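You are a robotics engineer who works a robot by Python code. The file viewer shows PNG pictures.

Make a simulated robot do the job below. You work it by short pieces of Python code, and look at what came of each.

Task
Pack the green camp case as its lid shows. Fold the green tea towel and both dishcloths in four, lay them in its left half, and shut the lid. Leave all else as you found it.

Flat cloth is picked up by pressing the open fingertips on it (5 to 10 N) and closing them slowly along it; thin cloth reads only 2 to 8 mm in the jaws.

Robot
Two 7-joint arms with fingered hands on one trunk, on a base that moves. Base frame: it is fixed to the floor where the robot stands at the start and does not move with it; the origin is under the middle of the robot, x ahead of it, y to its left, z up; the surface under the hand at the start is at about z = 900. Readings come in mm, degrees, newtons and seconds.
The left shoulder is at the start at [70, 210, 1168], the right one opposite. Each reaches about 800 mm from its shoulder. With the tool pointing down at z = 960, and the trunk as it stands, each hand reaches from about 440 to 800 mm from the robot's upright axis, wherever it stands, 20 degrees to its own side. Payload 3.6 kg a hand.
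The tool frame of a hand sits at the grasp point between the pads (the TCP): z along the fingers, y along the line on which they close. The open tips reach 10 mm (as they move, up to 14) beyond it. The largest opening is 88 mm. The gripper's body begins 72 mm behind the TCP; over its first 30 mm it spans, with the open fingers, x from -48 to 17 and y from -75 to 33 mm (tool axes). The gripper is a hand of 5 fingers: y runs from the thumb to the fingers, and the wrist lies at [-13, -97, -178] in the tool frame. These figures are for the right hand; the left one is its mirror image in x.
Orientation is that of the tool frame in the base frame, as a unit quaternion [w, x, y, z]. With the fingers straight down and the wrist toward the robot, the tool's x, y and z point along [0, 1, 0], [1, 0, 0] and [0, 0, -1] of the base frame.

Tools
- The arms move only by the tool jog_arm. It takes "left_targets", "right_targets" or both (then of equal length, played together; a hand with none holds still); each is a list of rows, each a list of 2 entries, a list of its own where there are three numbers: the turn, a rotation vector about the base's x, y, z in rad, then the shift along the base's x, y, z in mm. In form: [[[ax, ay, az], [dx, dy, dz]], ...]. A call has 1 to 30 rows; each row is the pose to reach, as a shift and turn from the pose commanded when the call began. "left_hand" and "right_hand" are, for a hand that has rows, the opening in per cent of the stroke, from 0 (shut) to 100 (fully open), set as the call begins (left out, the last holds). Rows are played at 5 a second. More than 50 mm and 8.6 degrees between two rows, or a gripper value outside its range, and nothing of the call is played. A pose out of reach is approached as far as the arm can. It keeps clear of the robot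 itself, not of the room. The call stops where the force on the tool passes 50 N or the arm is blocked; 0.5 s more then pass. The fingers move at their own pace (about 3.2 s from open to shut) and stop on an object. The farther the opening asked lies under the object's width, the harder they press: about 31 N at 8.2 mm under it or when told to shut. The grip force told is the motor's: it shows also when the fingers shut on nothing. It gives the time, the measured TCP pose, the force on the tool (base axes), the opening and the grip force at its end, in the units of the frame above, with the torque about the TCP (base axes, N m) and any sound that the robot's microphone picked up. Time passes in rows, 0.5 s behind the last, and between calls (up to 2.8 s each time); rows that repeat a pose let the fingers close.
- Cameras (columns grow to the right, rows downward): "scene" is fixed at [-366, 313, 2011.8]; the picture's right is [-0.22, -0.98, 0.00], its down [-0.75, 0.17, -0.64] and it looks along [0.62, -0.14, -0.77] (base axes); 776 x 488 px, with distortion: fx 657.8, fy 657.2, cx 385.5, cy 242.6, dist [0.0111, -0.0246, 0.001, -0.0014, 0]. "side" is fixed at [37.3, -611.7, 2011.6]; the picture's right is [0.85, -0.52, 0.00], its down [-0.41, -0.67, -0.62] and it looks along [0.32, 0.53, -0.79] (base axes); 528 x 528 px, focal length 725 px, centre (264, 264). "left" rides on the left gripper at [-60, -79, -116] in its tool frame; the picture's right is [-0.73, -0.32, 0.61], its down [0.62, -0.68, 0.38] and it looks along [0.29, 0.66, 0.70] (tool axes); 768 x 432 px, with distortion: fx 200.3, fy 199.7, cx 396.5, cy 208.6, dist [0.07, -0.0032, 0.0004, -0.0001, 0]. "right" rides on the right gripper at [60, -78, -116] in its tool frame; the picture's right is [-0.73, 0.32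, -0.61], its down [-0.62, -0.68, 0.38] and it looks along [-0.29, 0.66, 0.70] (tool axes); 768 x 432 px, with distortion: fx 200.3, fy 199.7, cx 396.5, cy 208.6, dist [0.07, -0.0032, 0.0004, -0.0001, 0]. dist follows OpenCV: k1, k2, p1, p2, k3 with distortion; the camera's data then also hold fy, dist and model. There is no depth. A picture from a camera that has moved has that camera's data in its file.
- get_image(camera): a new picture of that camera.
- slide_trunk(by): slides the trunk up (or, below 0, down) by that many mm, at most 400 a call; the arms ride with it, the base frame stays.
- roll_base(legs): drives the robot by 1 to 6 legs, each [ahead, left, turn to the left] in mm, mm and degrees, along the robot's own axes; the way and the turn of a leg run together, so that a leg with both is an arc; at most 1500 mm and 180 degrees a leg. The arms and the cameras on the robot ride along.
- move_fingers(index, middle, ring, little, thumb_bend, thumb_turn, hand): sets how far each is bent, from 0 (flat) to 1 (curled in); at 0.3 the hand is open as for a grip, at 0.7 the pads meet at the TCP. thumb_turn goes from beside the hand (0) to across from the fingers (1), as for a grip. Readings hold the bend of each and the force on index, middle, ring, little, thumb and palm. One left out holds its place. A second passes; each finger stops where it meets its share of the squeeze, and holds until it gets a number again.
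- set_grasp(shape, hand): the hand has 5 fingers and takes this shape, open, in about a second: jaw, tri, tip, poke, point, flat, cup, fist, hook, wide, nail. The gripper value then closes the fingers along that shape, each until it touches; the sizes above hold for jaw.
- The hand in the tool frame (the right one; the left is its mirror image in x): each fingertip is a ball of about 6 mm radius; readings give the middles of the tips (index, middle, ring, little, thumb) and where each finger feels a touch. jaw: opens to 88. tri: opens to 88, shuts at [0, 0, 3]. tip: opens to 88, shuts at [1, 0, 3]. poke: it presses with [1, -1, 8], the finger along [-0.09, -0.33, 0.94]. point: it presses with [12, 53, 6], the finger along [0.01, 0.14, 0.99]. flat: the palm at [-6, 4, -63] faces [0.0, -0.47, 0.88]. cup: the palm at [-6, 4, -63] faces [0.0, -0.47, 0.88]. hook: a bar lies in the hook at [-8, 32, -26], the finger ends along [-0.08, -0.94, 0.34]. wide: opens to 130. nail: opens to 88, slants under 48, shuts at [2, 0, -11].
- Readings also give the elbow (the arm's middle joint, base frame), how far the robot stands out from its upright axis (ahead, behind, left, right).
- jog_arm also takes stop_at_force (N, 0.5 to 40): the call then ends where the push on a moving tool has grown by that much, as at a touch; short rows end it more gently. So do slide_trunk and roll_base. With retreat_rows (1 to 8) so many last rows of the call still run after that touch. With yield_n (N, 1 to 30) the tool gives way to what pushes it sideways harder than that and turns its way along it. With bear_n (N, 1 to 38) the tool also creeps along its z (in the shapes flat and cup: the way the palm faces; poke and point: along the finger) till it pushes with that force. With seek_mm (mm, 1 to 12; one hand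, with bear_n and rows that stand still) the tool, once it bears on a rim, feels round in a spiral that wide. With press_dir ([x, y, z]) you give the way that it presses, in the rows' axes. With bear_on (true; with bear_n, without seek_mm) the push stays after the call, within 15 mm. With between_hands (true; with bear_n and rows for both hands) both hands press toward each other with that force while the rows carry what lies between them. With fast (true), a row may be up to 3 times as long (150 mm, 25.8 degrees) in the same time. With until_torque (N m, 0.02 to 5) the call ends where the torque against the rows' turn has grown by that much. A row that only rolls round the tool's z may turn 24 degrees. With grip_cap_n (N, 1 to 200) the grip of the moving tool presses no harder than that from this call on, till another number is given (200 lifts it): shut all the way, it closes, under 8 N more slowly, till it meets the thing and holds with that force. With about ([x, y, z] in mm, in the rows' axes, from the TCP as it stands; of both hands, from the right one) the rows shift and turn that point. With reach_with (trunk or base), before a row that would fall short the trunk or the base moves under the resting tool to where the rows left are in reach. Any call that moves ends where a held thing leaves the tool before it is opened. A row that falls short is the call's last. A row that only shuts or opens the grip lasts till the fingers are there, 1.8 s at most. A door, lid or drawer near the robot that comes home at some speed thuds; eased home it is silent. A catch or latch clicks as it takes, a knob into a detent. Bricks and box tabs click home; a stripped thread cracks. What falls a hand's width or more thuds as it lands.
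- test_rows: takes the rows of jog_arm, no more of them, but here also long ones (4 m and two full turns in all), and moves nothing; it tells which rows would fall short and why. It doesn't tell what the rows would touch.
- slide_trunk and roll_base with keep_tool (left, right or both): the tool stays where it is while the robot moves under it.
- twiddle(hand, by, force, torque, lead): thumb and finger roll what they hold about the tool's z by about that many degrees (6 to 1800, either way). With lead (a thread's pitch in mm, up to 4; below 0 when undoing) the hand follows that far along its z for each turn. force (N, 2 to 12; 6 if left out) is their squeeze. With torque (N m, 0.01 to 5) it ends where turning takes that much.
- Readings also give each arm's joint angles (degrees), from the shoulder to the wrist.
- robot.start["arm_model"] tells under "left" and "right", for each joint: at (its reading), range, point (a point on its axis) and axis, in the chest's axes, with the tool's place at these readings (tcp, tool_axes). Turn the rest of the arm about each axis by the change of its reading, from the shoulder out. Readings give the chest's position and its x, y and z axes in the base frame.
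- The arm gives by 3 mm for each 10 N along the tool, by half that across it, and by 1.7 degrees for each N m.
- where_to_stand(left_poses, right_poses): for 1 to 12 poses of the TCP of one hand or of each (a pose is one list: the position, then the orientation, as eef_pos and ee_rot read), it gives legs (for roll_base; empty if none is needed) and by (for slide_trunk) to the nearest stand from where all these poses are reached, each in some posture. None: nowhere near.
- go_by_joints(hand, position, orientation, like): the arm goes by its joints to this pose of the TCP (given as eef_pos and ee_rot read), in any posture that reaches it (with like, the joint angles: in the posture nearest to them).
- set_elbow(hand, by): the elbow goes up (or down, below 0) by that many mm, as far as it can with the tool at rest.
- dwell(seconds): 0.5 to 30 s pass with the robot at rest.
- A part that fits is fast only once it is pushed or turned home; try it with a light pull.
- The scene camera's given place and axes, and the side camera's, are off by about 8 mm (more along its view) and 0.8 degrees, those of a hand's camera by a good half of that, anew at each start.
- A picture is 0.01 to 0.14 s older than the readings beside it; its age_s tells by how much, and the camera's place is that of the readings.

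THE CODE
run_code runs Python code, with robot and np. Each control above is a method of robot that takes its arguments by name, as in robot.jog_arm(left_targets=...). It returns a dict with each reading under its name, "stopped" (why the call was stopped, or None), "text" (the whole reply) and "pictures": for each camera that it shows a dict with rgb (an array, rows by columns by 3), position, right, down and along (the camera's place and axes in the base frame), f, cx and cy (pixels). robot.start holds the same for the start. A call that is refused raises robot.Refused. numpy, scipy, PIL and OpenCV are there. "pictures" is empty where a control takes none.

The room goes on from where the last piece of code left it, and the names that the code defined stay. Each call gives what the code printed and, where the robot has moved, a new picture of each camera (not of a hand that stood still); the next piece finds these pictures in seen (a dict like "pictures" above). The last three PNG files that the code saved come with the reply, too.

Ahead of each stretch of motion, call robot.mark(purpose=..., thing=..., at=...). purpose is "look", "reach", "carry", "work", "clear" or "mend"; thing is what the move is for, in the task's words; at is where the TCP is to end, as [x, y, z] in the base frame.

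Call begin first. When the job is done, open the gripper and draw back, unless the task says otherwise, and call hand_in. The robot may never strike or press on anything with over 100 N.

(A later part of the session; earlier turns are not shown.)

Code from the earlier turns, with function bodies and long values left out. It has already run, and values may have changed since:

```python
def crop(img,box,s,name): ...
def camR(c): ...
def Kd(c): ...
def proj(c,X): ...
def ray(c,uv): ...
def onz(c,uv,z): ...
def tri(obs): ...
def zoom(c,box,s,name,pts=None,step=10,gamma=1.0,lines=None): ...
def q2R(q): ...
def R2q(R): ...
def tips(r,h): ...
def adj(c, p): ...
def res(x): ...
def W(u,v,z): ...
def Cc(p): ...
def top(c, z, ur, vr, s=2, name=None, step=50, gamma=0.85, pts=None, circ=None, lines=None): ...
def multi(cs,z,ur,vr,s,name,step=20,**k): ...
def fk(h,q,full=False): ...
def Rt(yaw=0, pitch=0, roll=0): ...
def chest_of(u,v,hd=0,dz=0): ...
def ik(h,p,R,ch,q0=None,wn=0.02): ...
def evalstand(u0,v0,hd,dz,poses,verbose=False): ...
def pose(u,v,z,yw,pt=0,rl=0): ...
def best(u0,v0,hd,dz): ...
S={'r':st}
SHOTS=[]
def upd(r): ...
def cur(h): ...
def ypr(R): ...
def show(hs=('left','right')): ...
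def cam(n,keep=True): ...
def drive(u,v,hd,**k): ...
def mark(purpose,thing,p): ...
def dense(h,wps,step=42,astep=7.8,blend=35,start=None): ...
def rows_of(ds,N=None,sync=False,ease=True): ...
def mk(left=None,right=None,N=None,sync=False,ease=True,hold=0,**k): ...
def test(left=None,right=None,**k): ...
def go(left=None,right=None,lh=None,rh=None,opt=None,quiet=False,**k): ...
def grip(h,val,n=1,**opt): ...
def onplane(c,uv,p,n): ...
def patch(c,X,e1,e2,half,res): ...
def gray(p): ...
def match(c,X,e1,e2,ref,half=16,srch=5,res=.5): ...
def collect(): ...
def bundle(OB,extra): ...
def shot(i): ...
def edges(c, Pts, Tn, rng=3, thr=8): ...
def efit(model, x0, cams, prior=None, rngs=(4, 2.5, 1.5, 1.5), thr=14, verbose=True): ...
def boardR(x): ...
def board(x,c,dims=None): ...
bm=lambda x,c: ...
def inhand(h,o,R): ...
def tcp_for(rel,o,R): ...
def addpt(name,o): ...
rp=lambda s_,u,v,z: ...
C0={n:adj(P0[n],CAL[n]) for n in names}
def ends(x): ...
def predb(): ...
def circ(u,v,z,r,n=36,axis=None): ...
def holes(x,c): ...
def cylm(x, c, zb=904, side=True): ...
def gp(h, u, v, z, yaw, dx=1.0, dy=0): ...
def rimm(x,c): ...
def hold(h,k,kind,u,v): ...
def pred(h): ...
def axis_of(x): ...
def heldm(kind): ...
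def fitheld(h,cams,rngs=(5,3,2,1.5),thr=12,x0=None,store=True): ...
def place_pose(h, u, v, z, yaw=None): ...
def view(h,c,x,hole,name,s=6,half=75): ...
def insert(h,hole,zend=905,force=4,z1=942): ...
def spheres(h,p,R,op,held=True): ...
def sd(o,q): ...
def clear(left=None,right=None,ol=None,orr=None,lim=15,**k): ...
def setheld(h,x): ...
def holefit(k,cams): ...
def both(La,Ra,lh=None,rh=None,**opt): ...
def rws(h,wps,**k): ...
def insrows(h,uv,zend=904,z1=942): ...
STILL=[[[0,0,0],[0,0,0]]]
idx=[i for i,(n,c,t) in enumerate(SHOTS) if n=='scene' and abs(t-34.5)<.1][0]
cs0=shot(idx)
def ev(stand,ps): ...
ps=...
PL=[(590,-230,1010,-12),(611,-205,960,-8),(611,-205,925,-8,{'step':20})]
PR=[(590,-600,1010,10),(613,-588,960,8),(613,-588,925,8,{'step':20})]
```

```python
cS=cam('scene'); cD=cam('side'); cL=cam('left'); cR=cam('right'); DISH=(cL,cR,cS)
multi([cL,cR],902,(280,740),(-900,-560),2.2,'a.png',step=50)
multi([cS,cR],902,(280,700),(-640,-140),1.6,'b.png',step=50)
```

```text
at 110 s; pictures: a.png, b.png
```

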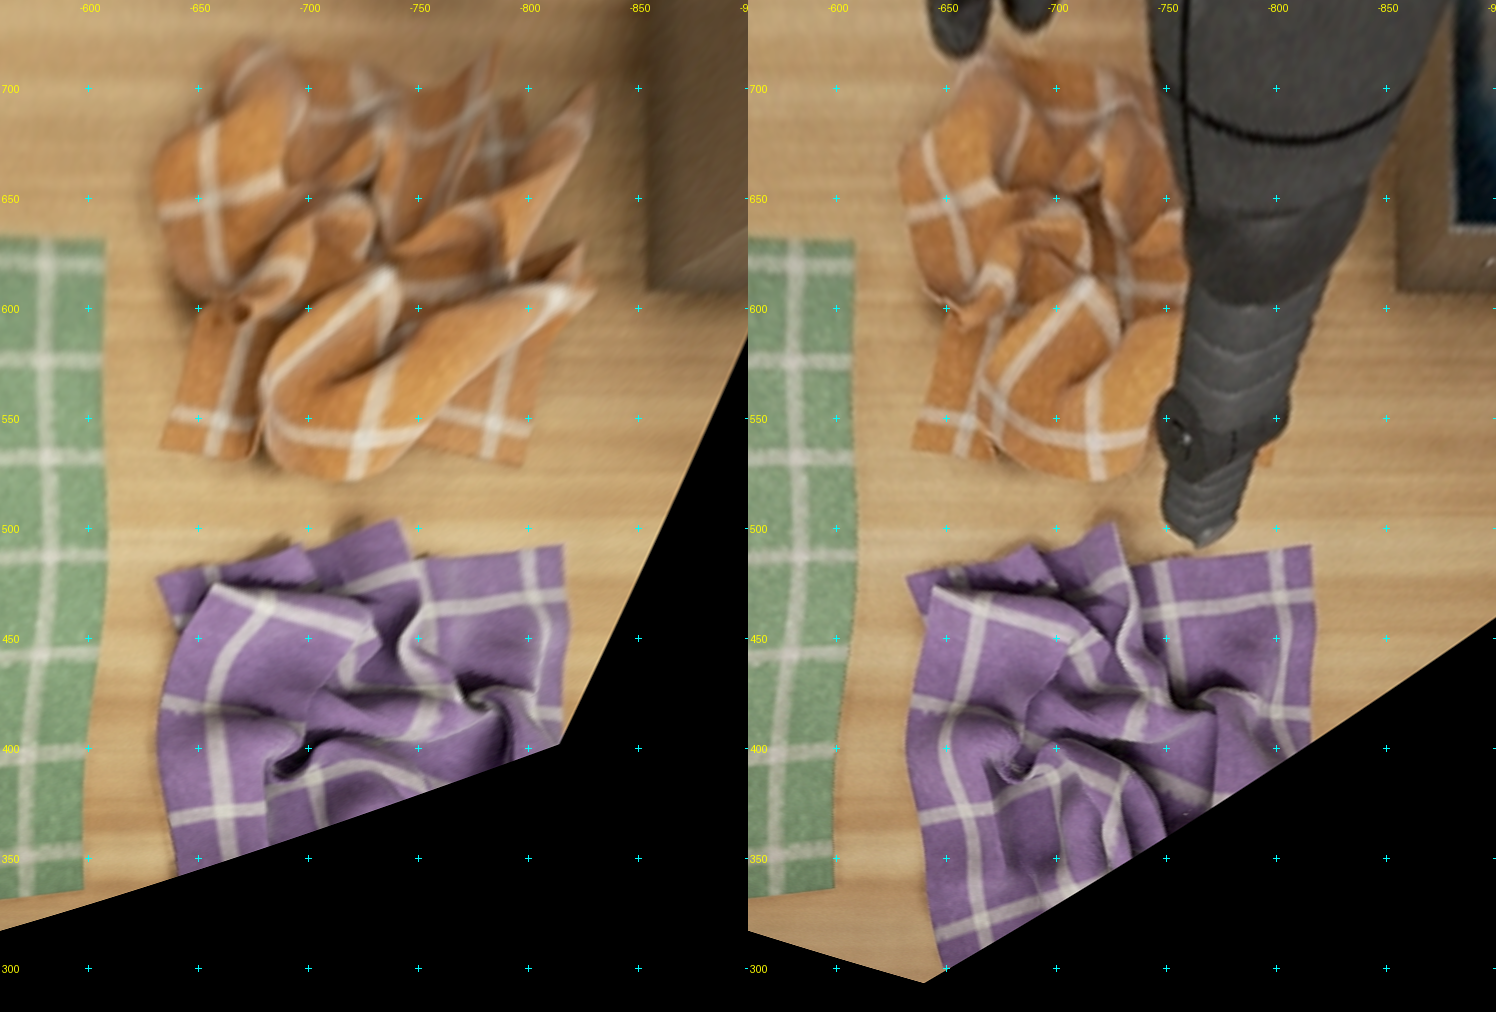

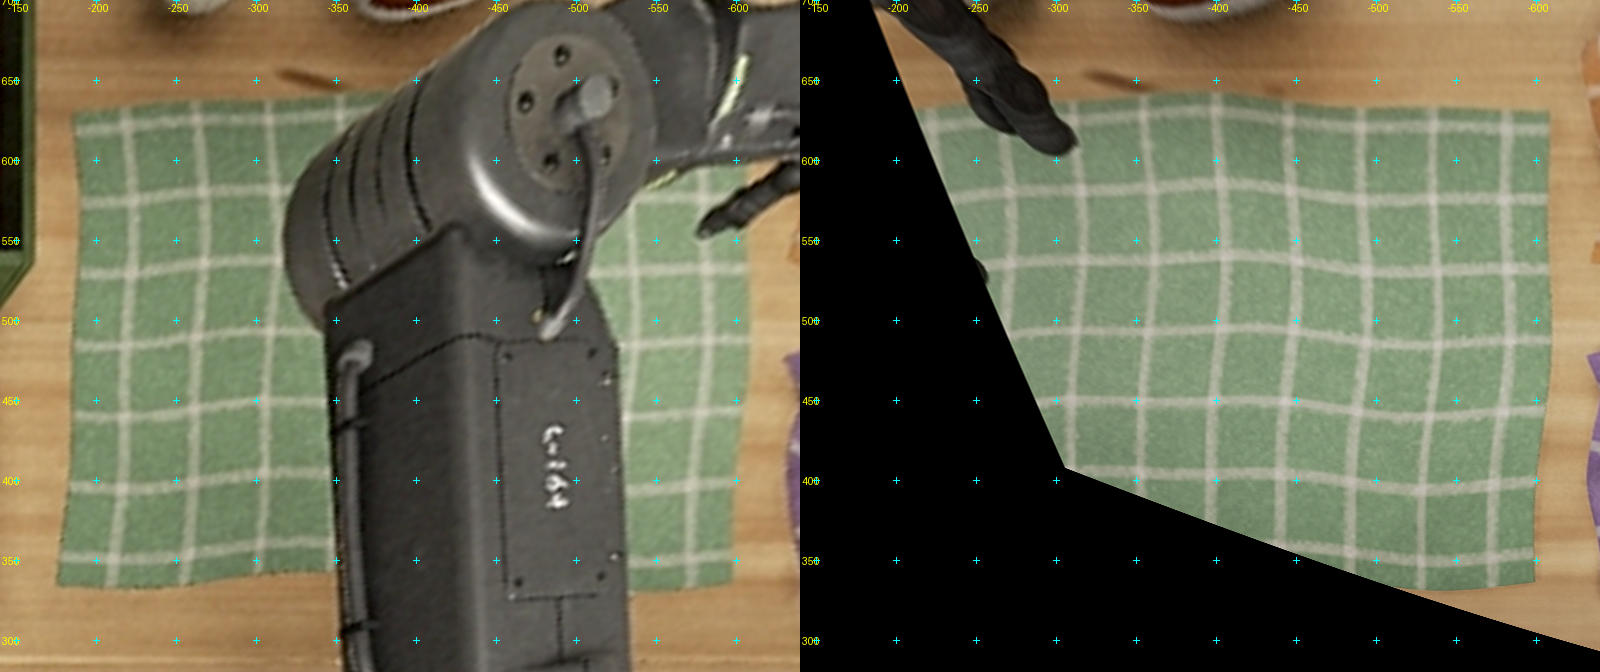

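```python
PL=[(570,-250,1020,-12),(606,-203,965,-5),(606,-203,917,-5,{'step':20})]
PR=[(570,-615,1020,10),(606,-591,965,5),(606,-591,917,5,{'step':20})]
mark('reach','green tea towel',(606,-203,910))
r=go(PL,PR,lh=37,rh=37,blend=25,step=36)
r=both(STILL*4,STILL*4,bear_n=6); print(r['text'][:200])
print(Cc(tips(S['r'],'left')),Cc(tips(S['r'],'right')))
cL=cam('left'); cR=cam('right')
zoom(cL,(320,170,480,330),5,'a.png',step=0,gamma=.8); zoom(cR,(310,170,470,330),5,'b.png',step=0,gamma=.8)
```

```text
t 113.3 stopped None base [ -73.4 -394.7] -0.4 chest z 1249.7 []
  left [ 606.2 -201.9  916.6] [-5.  -0.1 -0.1] F [-0.3 -0.2  0.2] T [0.02, -0.02, 0.01] open 32.8 grip 0.1 ff [0.0, 0.1, 0.0, 0.1, 0.0, 0.0] q [82.0, 32.0, -107.0, 67.0, 62.0, -39.0, 50.0] elb [ 271.  -44. 1204.]
  right [ 605.9 -589.4  917.4] [ 5.1 -0.1 -0.3] F [0.6 0.1 0.1] T [-0.02, 0.1, 0.02] open 30.4 grip 0.0 ff [0.1, 0.0, 0.0, 0.0, 0.1, 0.1] q [82.0, 32.0, -107.0, 67.0, 63.0, -39.0, 48.0] elb [ 268. -742. 1204.]
t 114.6 stopped None base [ -73.4 -394.7] -0.4 chest z 1249.9 []
  left [ 606.1 -202.3  911. ] [-5.  -0.  -0.2] F [ 0.2 -0.1  5. ] T [-0.05, 0.13, -0.05] open 33.1 grip 0.2 ff [0.1, 0.1, 0.0, 0.0, 0.1, 0.0] q [81.0, 32.0, -107.0, 66.0, 62.0, -38.0, 49.0] elb [ 272.  -47. 1200.]
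  right [ 605.8 -590.1  911.1] [ 5.1  0.1 -0.4] F [ 1.1 -0.4  4.8] T [0.07, 0.03, 0.06] open 30.8 grip 0.0 ff [0.0, 0.0, 0.0, 0.0, 0.0, 0.0] q [81.0, 31.0, -107.0, 65.0, 63.0, -38.0, 48.0] elb [ 269. -739. 1200.]
time: 114.6
left_eef_pos: [637.3, 46.2, 911.0]
left_ee_rot: [0.001, 0.591, 0.807, -0.001]
left_force: [0.2, 0.0, 5.0]
left_mean force: [0.1, -0.06, 1.85]
left_ft_torque: [-0.1, 0.1, -0.05]
left_openin
[[ 627.8 -211.6  908.6]
 [ 628.3 -196.7  907.5]
 [ 602.1 -180.2  957. ]
 [ 602.9 -172.2  961.8]
 [ 583.1 -200.7  908.7]] [[ 627.3 -581.8  907.2]
 [ 629.2 -594.4  908.3]
 [ 601.7 -610.3  957.3]
 [ 602.1 -621.   962.6]
 [ 583.  -592.2  909.1]]
at 115 s; pictures: scene, right, left, side, a.png, b.png
```

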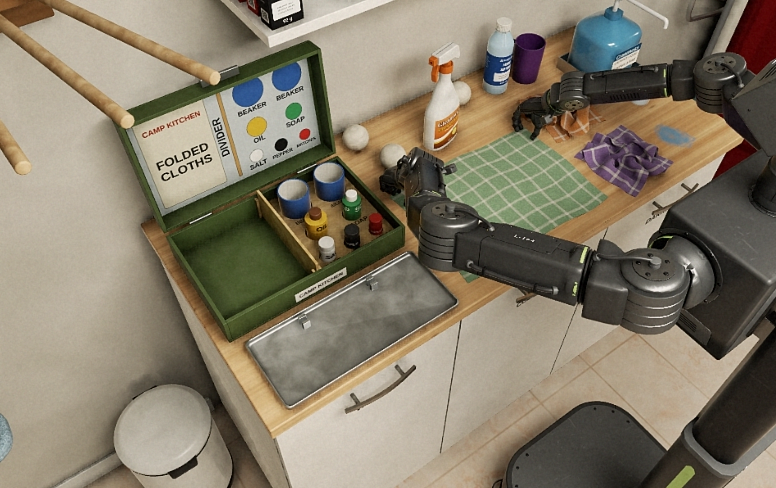

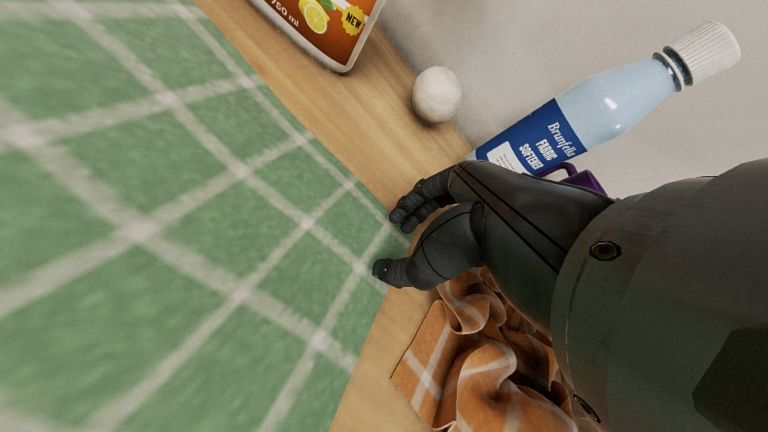

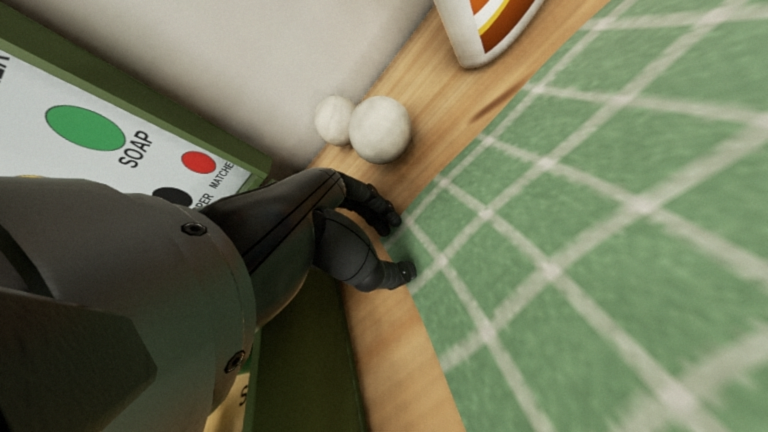

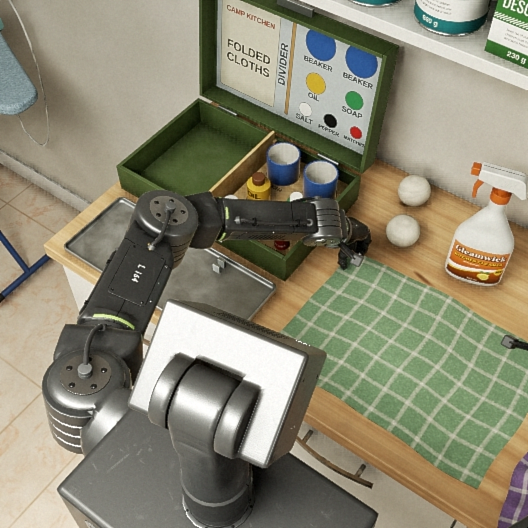

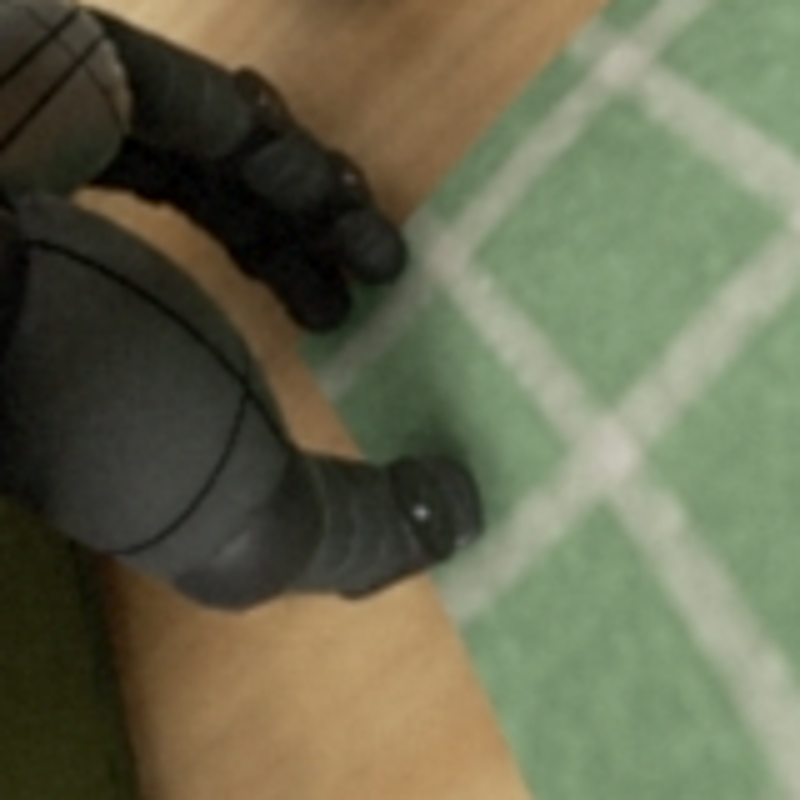

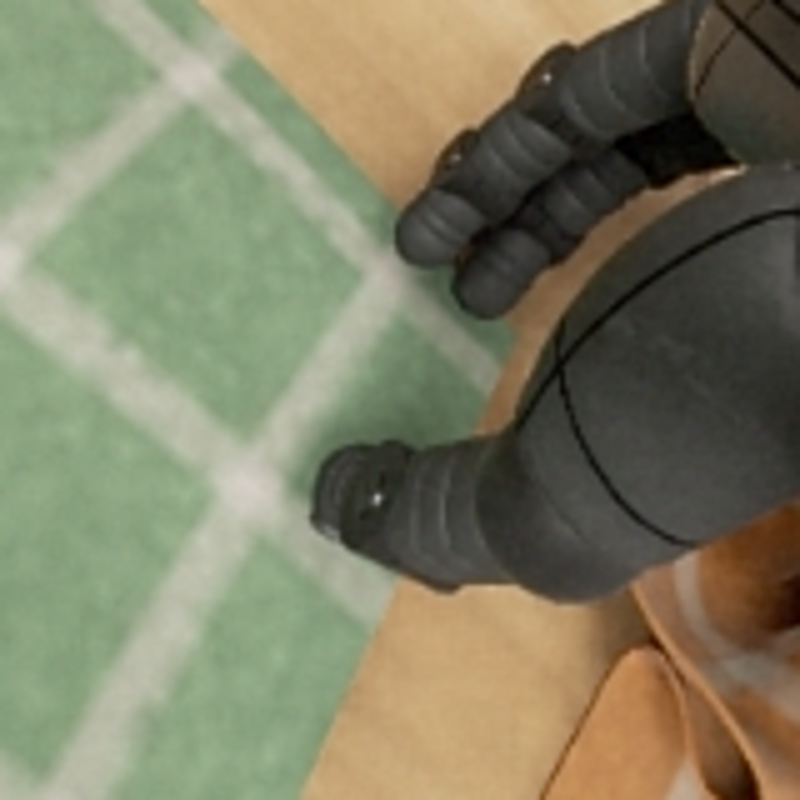

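```python
r=both(STILL*5,STILL*5,lh=0,rh=0,bear_n=6,grip_cap_n=25)
print(S['r']['left_fingertips'],S['r']['right_fingertips'])
cL=cam('left'); cR=cam('right')
zoom(cL,(320,170,480,330),5,'a.png',step=0,gamma=.8); zoom(cR,(310,170,470,330),5,'b.png',step=0,gamma=.8)
```

```text
t 117.3 stopped stopped in row 1 (left hand): the held thing left the tool; the commanded pose is now the measured one base [ -73.4 -394.7] -0.4 chest z 1249.7 []
  left [ 606.1 -203.4  911.5] [-5.  -0.  -0.2] F [-0.9  0.5  4.4] T [-0.0, -0.03, -0.01] open 0.0 grip 0.0 ff [0.0, 0.0, 0.0, 0.1, 0.0, 0.1] q [81.0, 32.0, -106.0, 66.0, 62.0, -38.0, 50.0] elb [ 272.  -47. 1200.]
  right [ 605.4 -590.8  910.3] [ 5.1 -0.1 -0.3] F [ 0.4  0.4 -0.3] T [-0.05, 0.02, -0.01] open 0.0 grip 24.7 ff [0.2, 0.0, 0.0, 0.1, 0.0, 0.0] q [81.0, 31.0, -106.0, 66.0, 63.0, -38.0, 48.0] elb [ 268. -740. 1200.]
[[-8.5, 4.0, 4.2], [8.1, -5.8, 0.0], [21.0, -6.0, -47.4], [29.5, -5.9, -50.9], [-2.3, -1.2, 1.2]] [[7.3, -2.1, 2.6], [-9.0, -9.4, -0.8], [-21.4, -5.1, -52.9], [-31.1, -6.0, -56.4], [-0.6, 6.7, -0.1]]
at 118 s; pictures: scene, right, left, side, a.png, b.png
```

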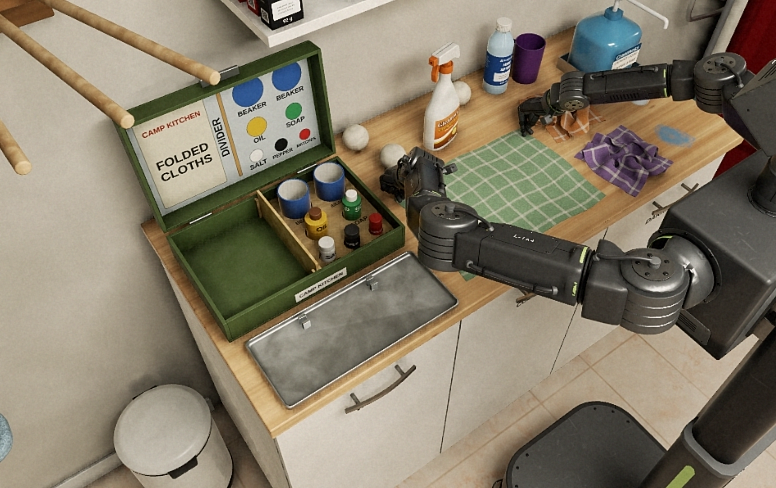

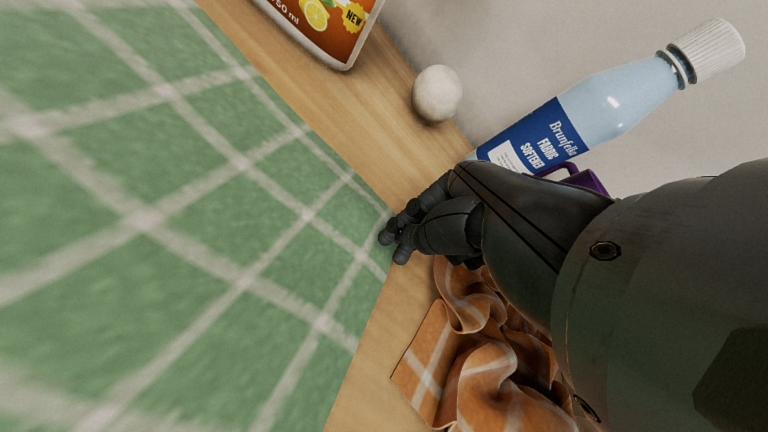

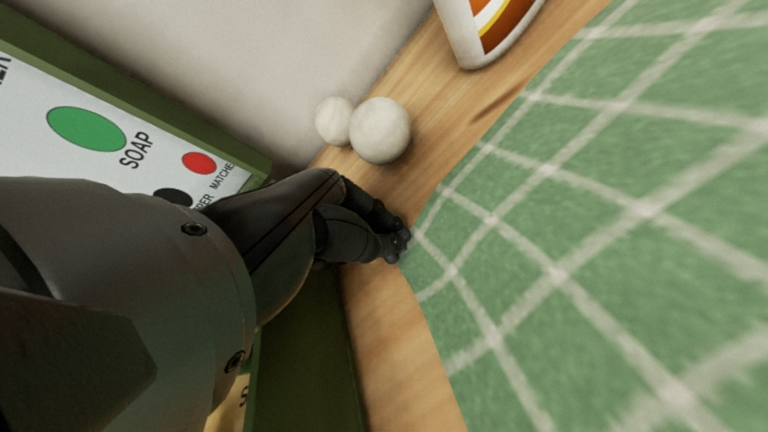

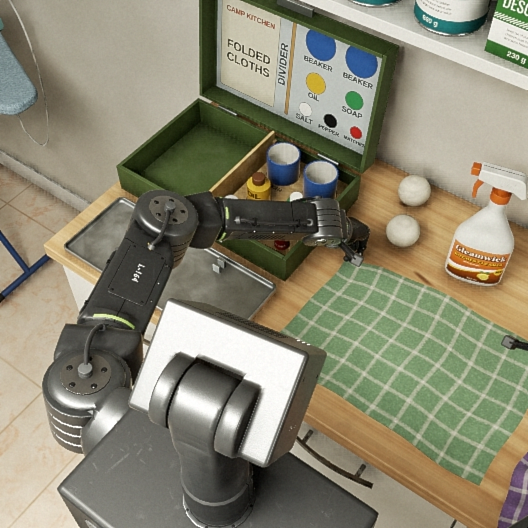

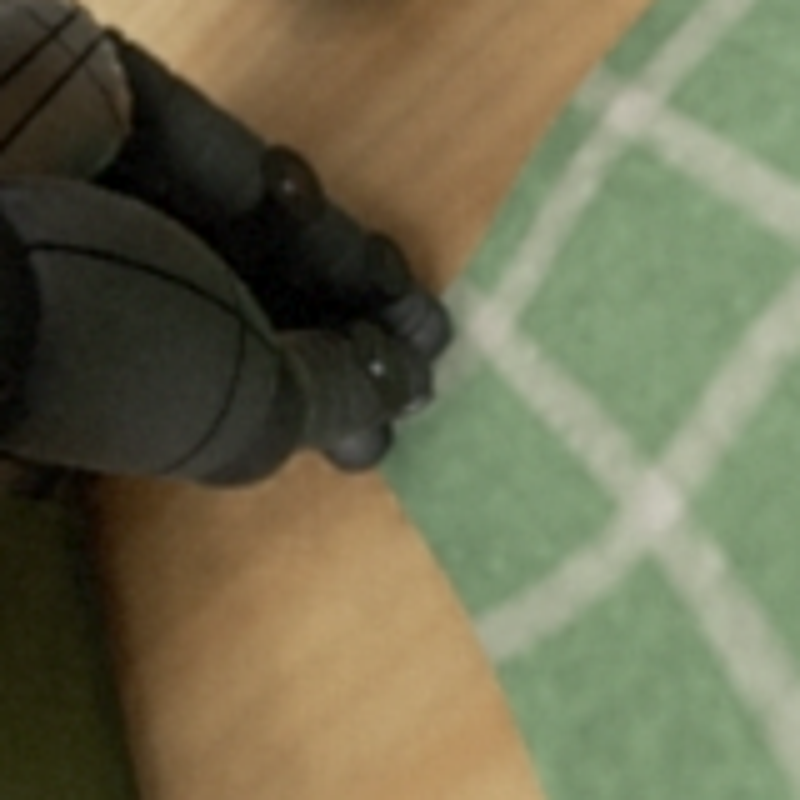

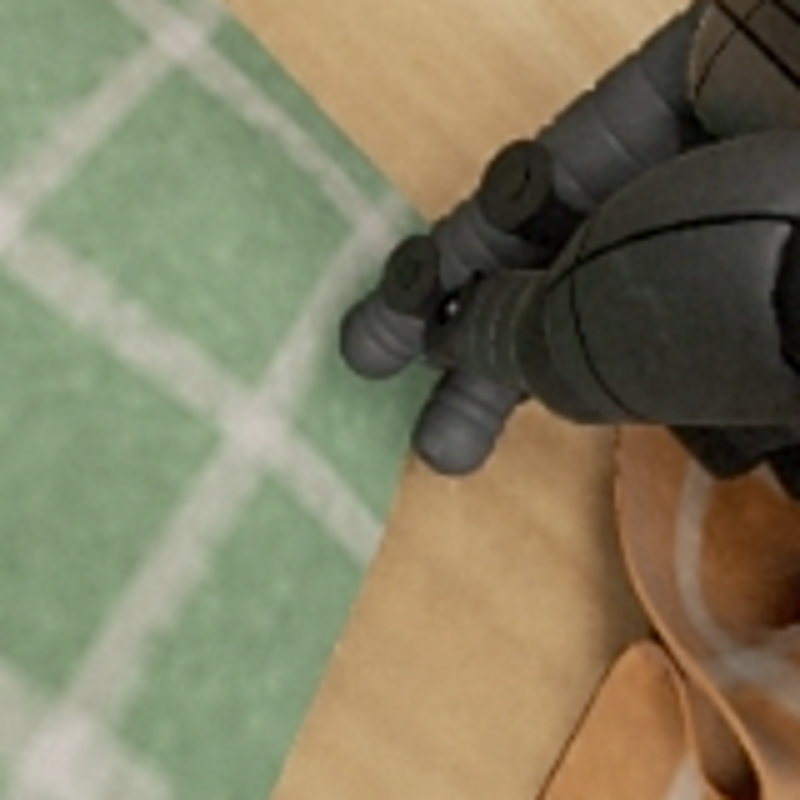

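```python
mark('mend','green tea towel',(585,-205,930))
r=go([(595,-205,932,-3,.8)],[(595,-588,932,3,.8)],step=12)
r=upd(robot.set_grasp(shape='jaw',hand='left')); r=upd(robot.set_grasp(shape='jaw',hand='right')); show()
cL=cam('left'); cR=cam('right'); cS=cam('scene')
multi([cL],902,(480,680),(-320,-150),4,'a.png',step=20)
multi([cR],902,(480,680),(-640,-470),4,'b.png',step=20)
print(S['r']['left_fingertips'],S['r']['right_fingertips'])
```

```text
t 119.1 stopped None base [ -73.4 -394.7] -0.4 chest z 1249.7 []
  left [ 595.7 -204.1  929.9] [-3.   0.7  0. ] F [ 0.5 -0.4 -0.3] T [0.05, 0.02, -0.01] open 0.0 grip 2.7 ff [0.0, 0.1, 0.0, 0.0, 0.0, 0.1] q [83.0, 34.0, -106.0, 74.0, 57.0, -43.0, 57.0] elb [ 266.  -33. 1211.]
  right [ 595.5 -587.4  931.5] [ 2.9  0.5 -0.2] F [ 0.1 -0.1 -0.3] T [0.01, -0.01, 0.0] open 0.0 grip 3.0 ff [0.0, 0.1, 0.0, 0.0, 0.1, 0.1] q [84.0, 34.0, -106.0, 73.0, 58.0, -43.0, 55.0] elb [ 263. -754. 1211.]
t 120.9 stopped None base [ -73.4 -394.7] -0.4 chest z 1249.7 []
  left [ 595.8 -204.1  929.6] [-3.   0.7  0. ] F [ 0.5 -0.1 -0.3] T [0.0, 0.03, -0.02] open 81.1 grip 0.1 ff [0.0, 0.1, 0.0, 0.1, 0.0, 0.1] q [83.0, 34.0, -106.0, 74.0, 57.0, -43.0, 57.0] elb [ 265.  -34. 1211.]
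  right [ 595.6 -587.4  931.4] [ 2.9  0.5 -0.2] F [ 0.1  0.2 -0.3] T [-0.01, -0.02, -0.01] open 81.5 grip 0.0 ff [0.0, 0.0, 0.0, 0.1, 0.1, 0.0] q [83.0, 34.0, -106.0, 73.0, 58.0, -43.0, 55.0] elb [ 263. -754. 1211.]
[[-5.2, 49.5, 1.5], [9.3, 50.0, 2.6], [23.4, 49.4, 0.7], [36.7, 47.3, -15.2], [0.3, -49.8, 0.8]] [[7.4, 48.5, 2.3], [-8.8, 48.1, 4.2], [-23.9, 45.4, 2.2], [-34.8, 38.3, -12.2], [-0.7, -45.9, 2.0]]
at 121 s; pictures: scene, right, left, side, a.png, b.png
```

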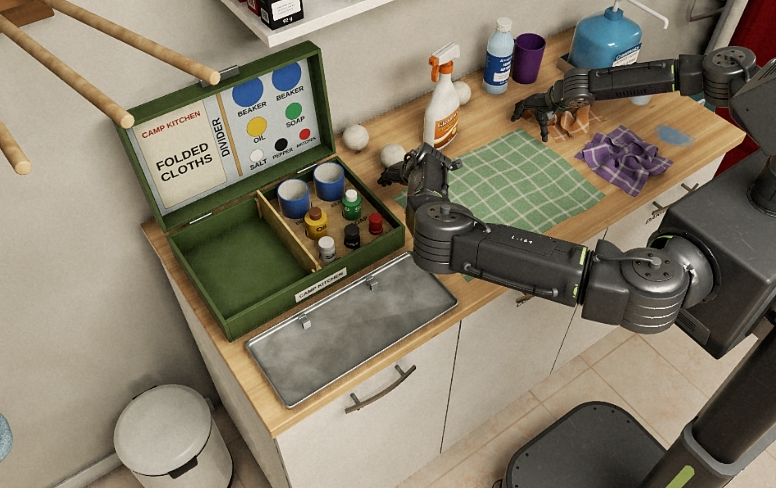

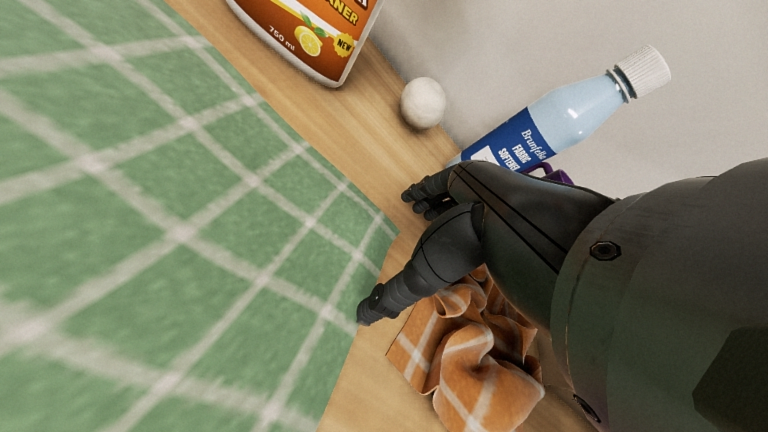

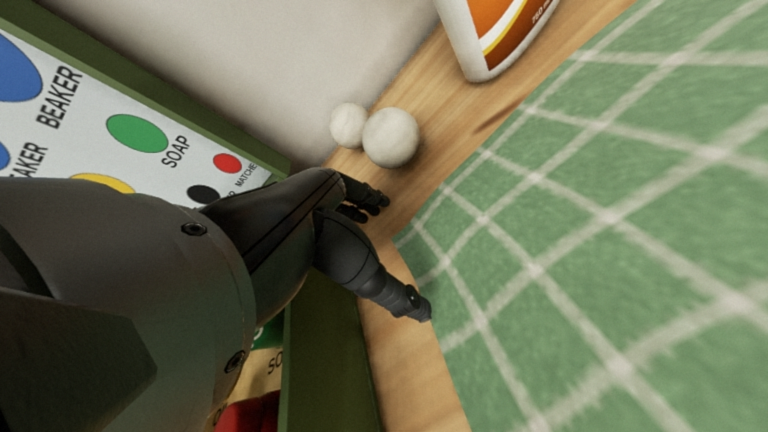

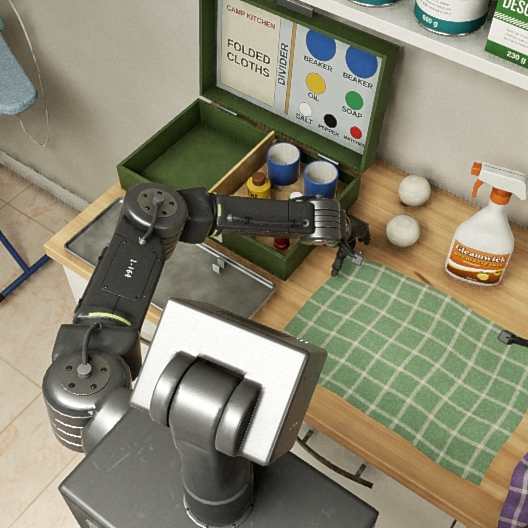

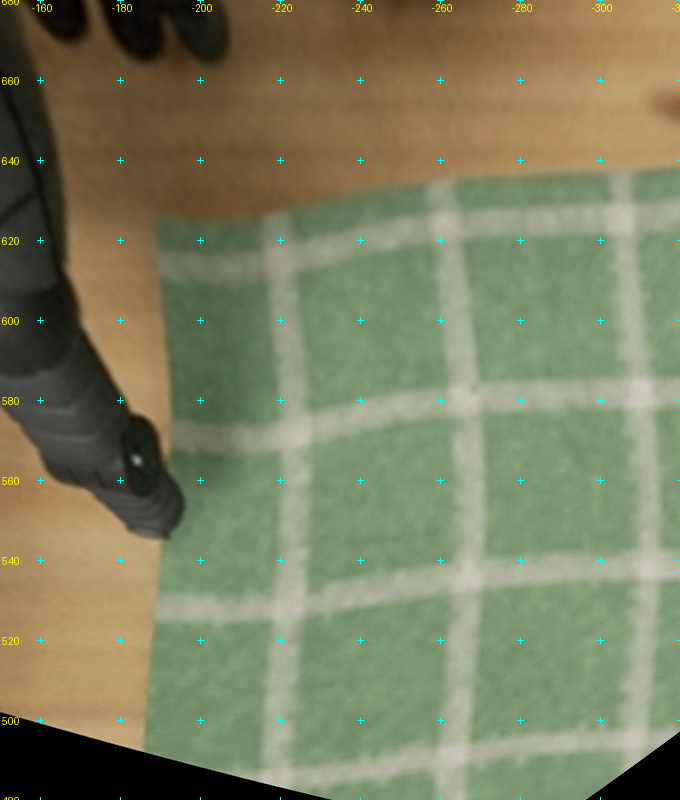

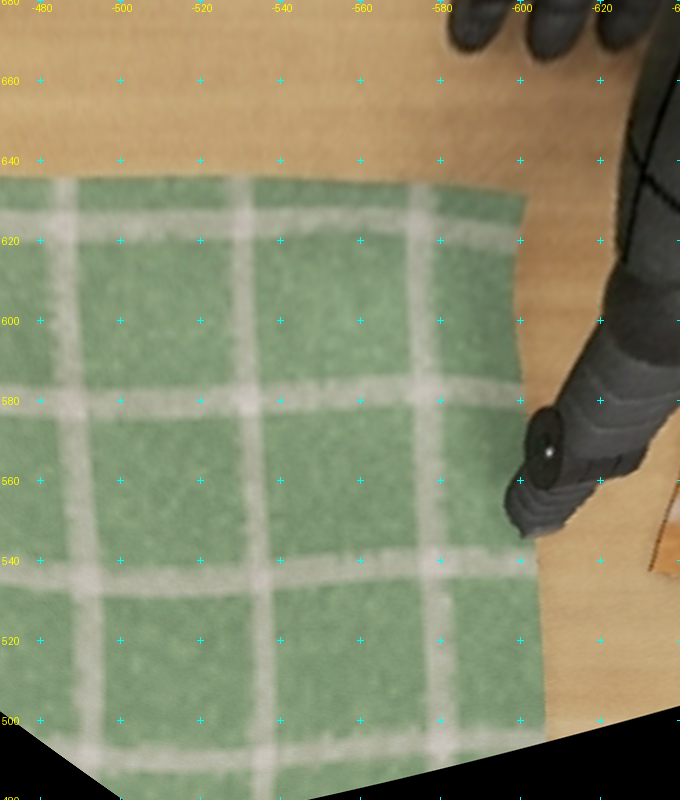

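```python
mark('reach','green tea towel',(576,-216,910))
r=go([(577,-215,924,-1,.8),(576,-216,915,-1,.8,{'step':6})],[(584,-573,924,1,.8),(583,-572,915,1,.8,{'step':6})],lh=76,rh=76,step=8,blend=4)
r=both(STILL*5,STILL*5,bear_n=9)
print(Cc(tips(S['r'],'left')),Cc(tips(S['r'],'right')))
cL0=cam('left'); cR0=cam('right')
r=both(STILL*12,STILL*12,lh=0,rh=0,bear_n=9,grip_cap_n=7)
print(S['r']['left_fingertips'],S['r']['right_fingertips'])
cL=cam('left'); cR=cam('right')
zoom(cL,(320,170,500,350),5,'a.png',step=0,gamma=.8); zoom(cR,(290,170,470,350),5,'b.png',step=0,gamma=.8)
```

```text
t 123.0 stopped None base [ -73.4 -394.6] -0.4 chest z 1249.7 []
  left [ 575.5 -216.5  915.6] [-1.3  1.  -0. ] F [-0.1  0.2  0.2] T [-0.0, -0.01, -0.01] open 67.1 grip 0.0 ff [0.0, 0.0, 0.0, 0.0, 0.0, 0.0] q [82.0, 35.0, -106.0, 79.0, 49.0, -46.0, 66.0] elb [ 262.  -29. 1203.]
  right [ 583.2 -572.2  915.4] [ 1.2  1.1 -0.1] F [0.3 0.1 0.4] T [-0.0, 0.07, 0.03] open 66.3 grip 0.2 ff [0.0, 0.0, 0.0, 0.0, 0.0, 0.0] q [81.0, 34.0, -106.0, 76.0, 51.0, -44.0, 63.0] elb [ 262. -752. 1202.]
t 124.2 stopped None base [ -73.4 -394.6] -0.4 chest z 1250.0 []
  left [ 575.1 -216.6  910.5] [-1.   0.8 -0.2] F [ 1.7 -0.2 10.3] T [0.02, 0.32, 0.02] open 66.7 grip 0.1 ff [0.0, 0.0, 0.1, 0.1, 0.1, 0.0] q [81.0, 35.0, -106.0, 78.0, 50.0, -45.0, 65.0] elb [ 264.  -33. 1199.]
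  right [ 582.5 -571.9  910.3] [ 1.2  1.  -0. ] F [ 1.9 -0.2 10.4] T [-0.08, 0.26, -0.01] open 65.9 grip 0.1 ff [0.0, 0.0, 0.1, 0.0, 0.0, 0.1] q [80.0, 33.0, -106.0, 75.0, 51.0, -44.0, 63.0] elb [ 263. -749. 1198.]
[[ 614.3 -222.2  907.8]
 [ 615.  -208.7  907.9]
 [ 616.  -195.   910.7]
 [ 616.1 -182.3  923.5]
 [ 535.5 -215.3  908.8]] [[ 620.9 -566.8  907.8]
 [ 622.6 -579.8  907.9]
 [ 623.2 -594.   911.4]
 [ 622.8 -606.7  924.4]
 [ 543.7 -574.5  907.3]]
t 130.3 stopped None base [ -73.4 -394.6] -0.4 chest z 1249.8 []
  left [ 574.3 -217.   910.9] [-1.1  0.9 -0.1] F [-1.7 -0.8  8.1] T [0.04, 0.14, 0.01] open 7.0 grip 7.5 ff [0.0, 0.0, 0.1, 0.0, 0.1, 0.0] q [81.0, 35.0, -106.0, 78.0, 49.0, -45.0, 65.0] elb [ 263.  -32. 1198.]
  right [ 581.9 -570.8  910.8] [1.2 1.1 0. ] F [0.8 0.5 9. ] T [-0.03, 0.19, -0.01] open 0.0 grip 7.1 ff [0.0, 0.0, 0.0, 0.1, 0.0, 0.0] q [80.0, 33.0, -105.0, 75.0, 51.0, -44.0, 63.0] elb [ 264. -748. 1197.]
[[-5.8, 5.7, 3.1], [8.8, 2.8, 3.6], [23.8, -1.3, -0.5], [35.6, 26.7, -10.1], [0.1, -13.9, 2.4]] [[4.9, 2.6, 3.1], [-9.1, -2.3, 2.9], [-23.2, -2.3, -0.8], [-35.8, 0.0, -10.1], [0.0, -12.6, 1.9]]
at 130 s; pictures: scene, right, left, side, a.png, b.png
```

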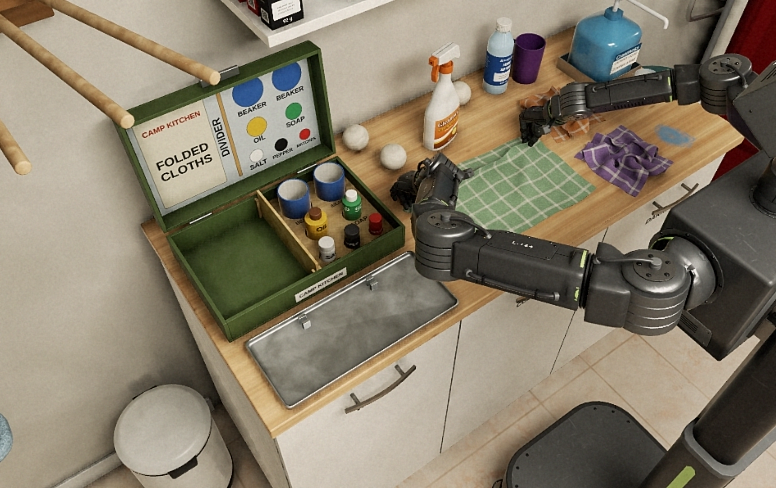

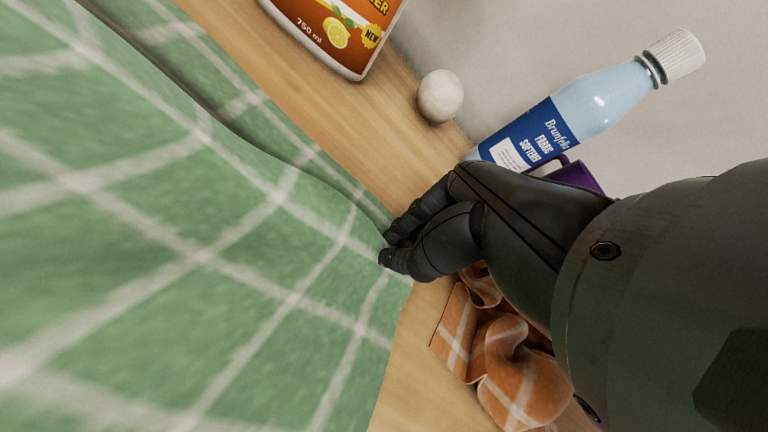

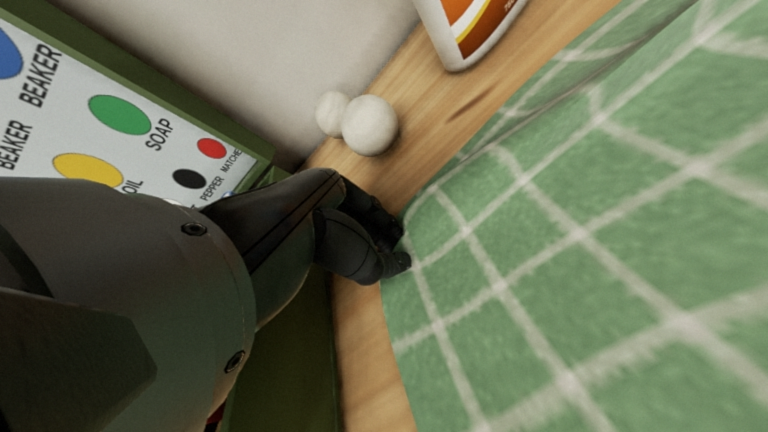

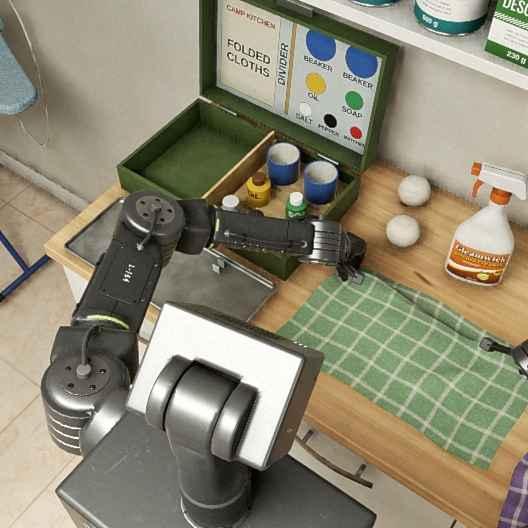

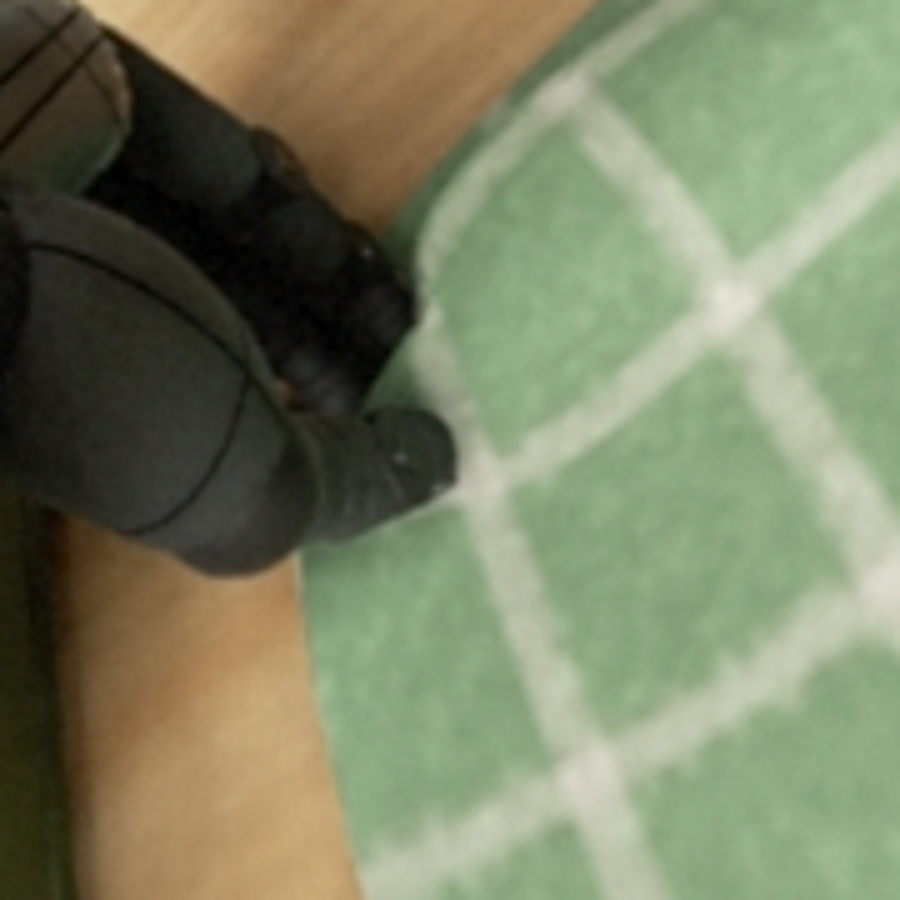

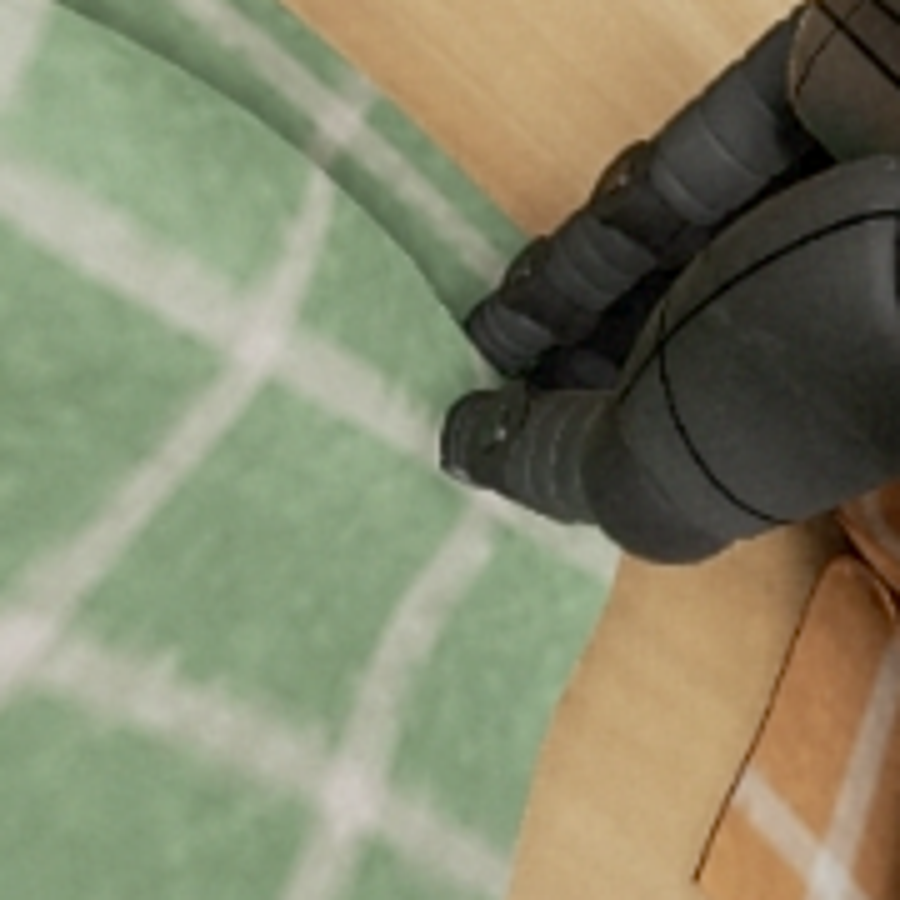

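```python
cD=cam('side'); cS=cam('scene')
multi([cL0,cL],902,(440,680),(-340,-150),4,'a.png',step=20)
multi([cR0,cR],902,(440,680),(-640,-450),4,'b.png',step=20)
top(cD,902,(280,720),(-700,-120),2.2,'c.png')
```

```text
at 130 s; pictures: a.png, b.png, c.png
```

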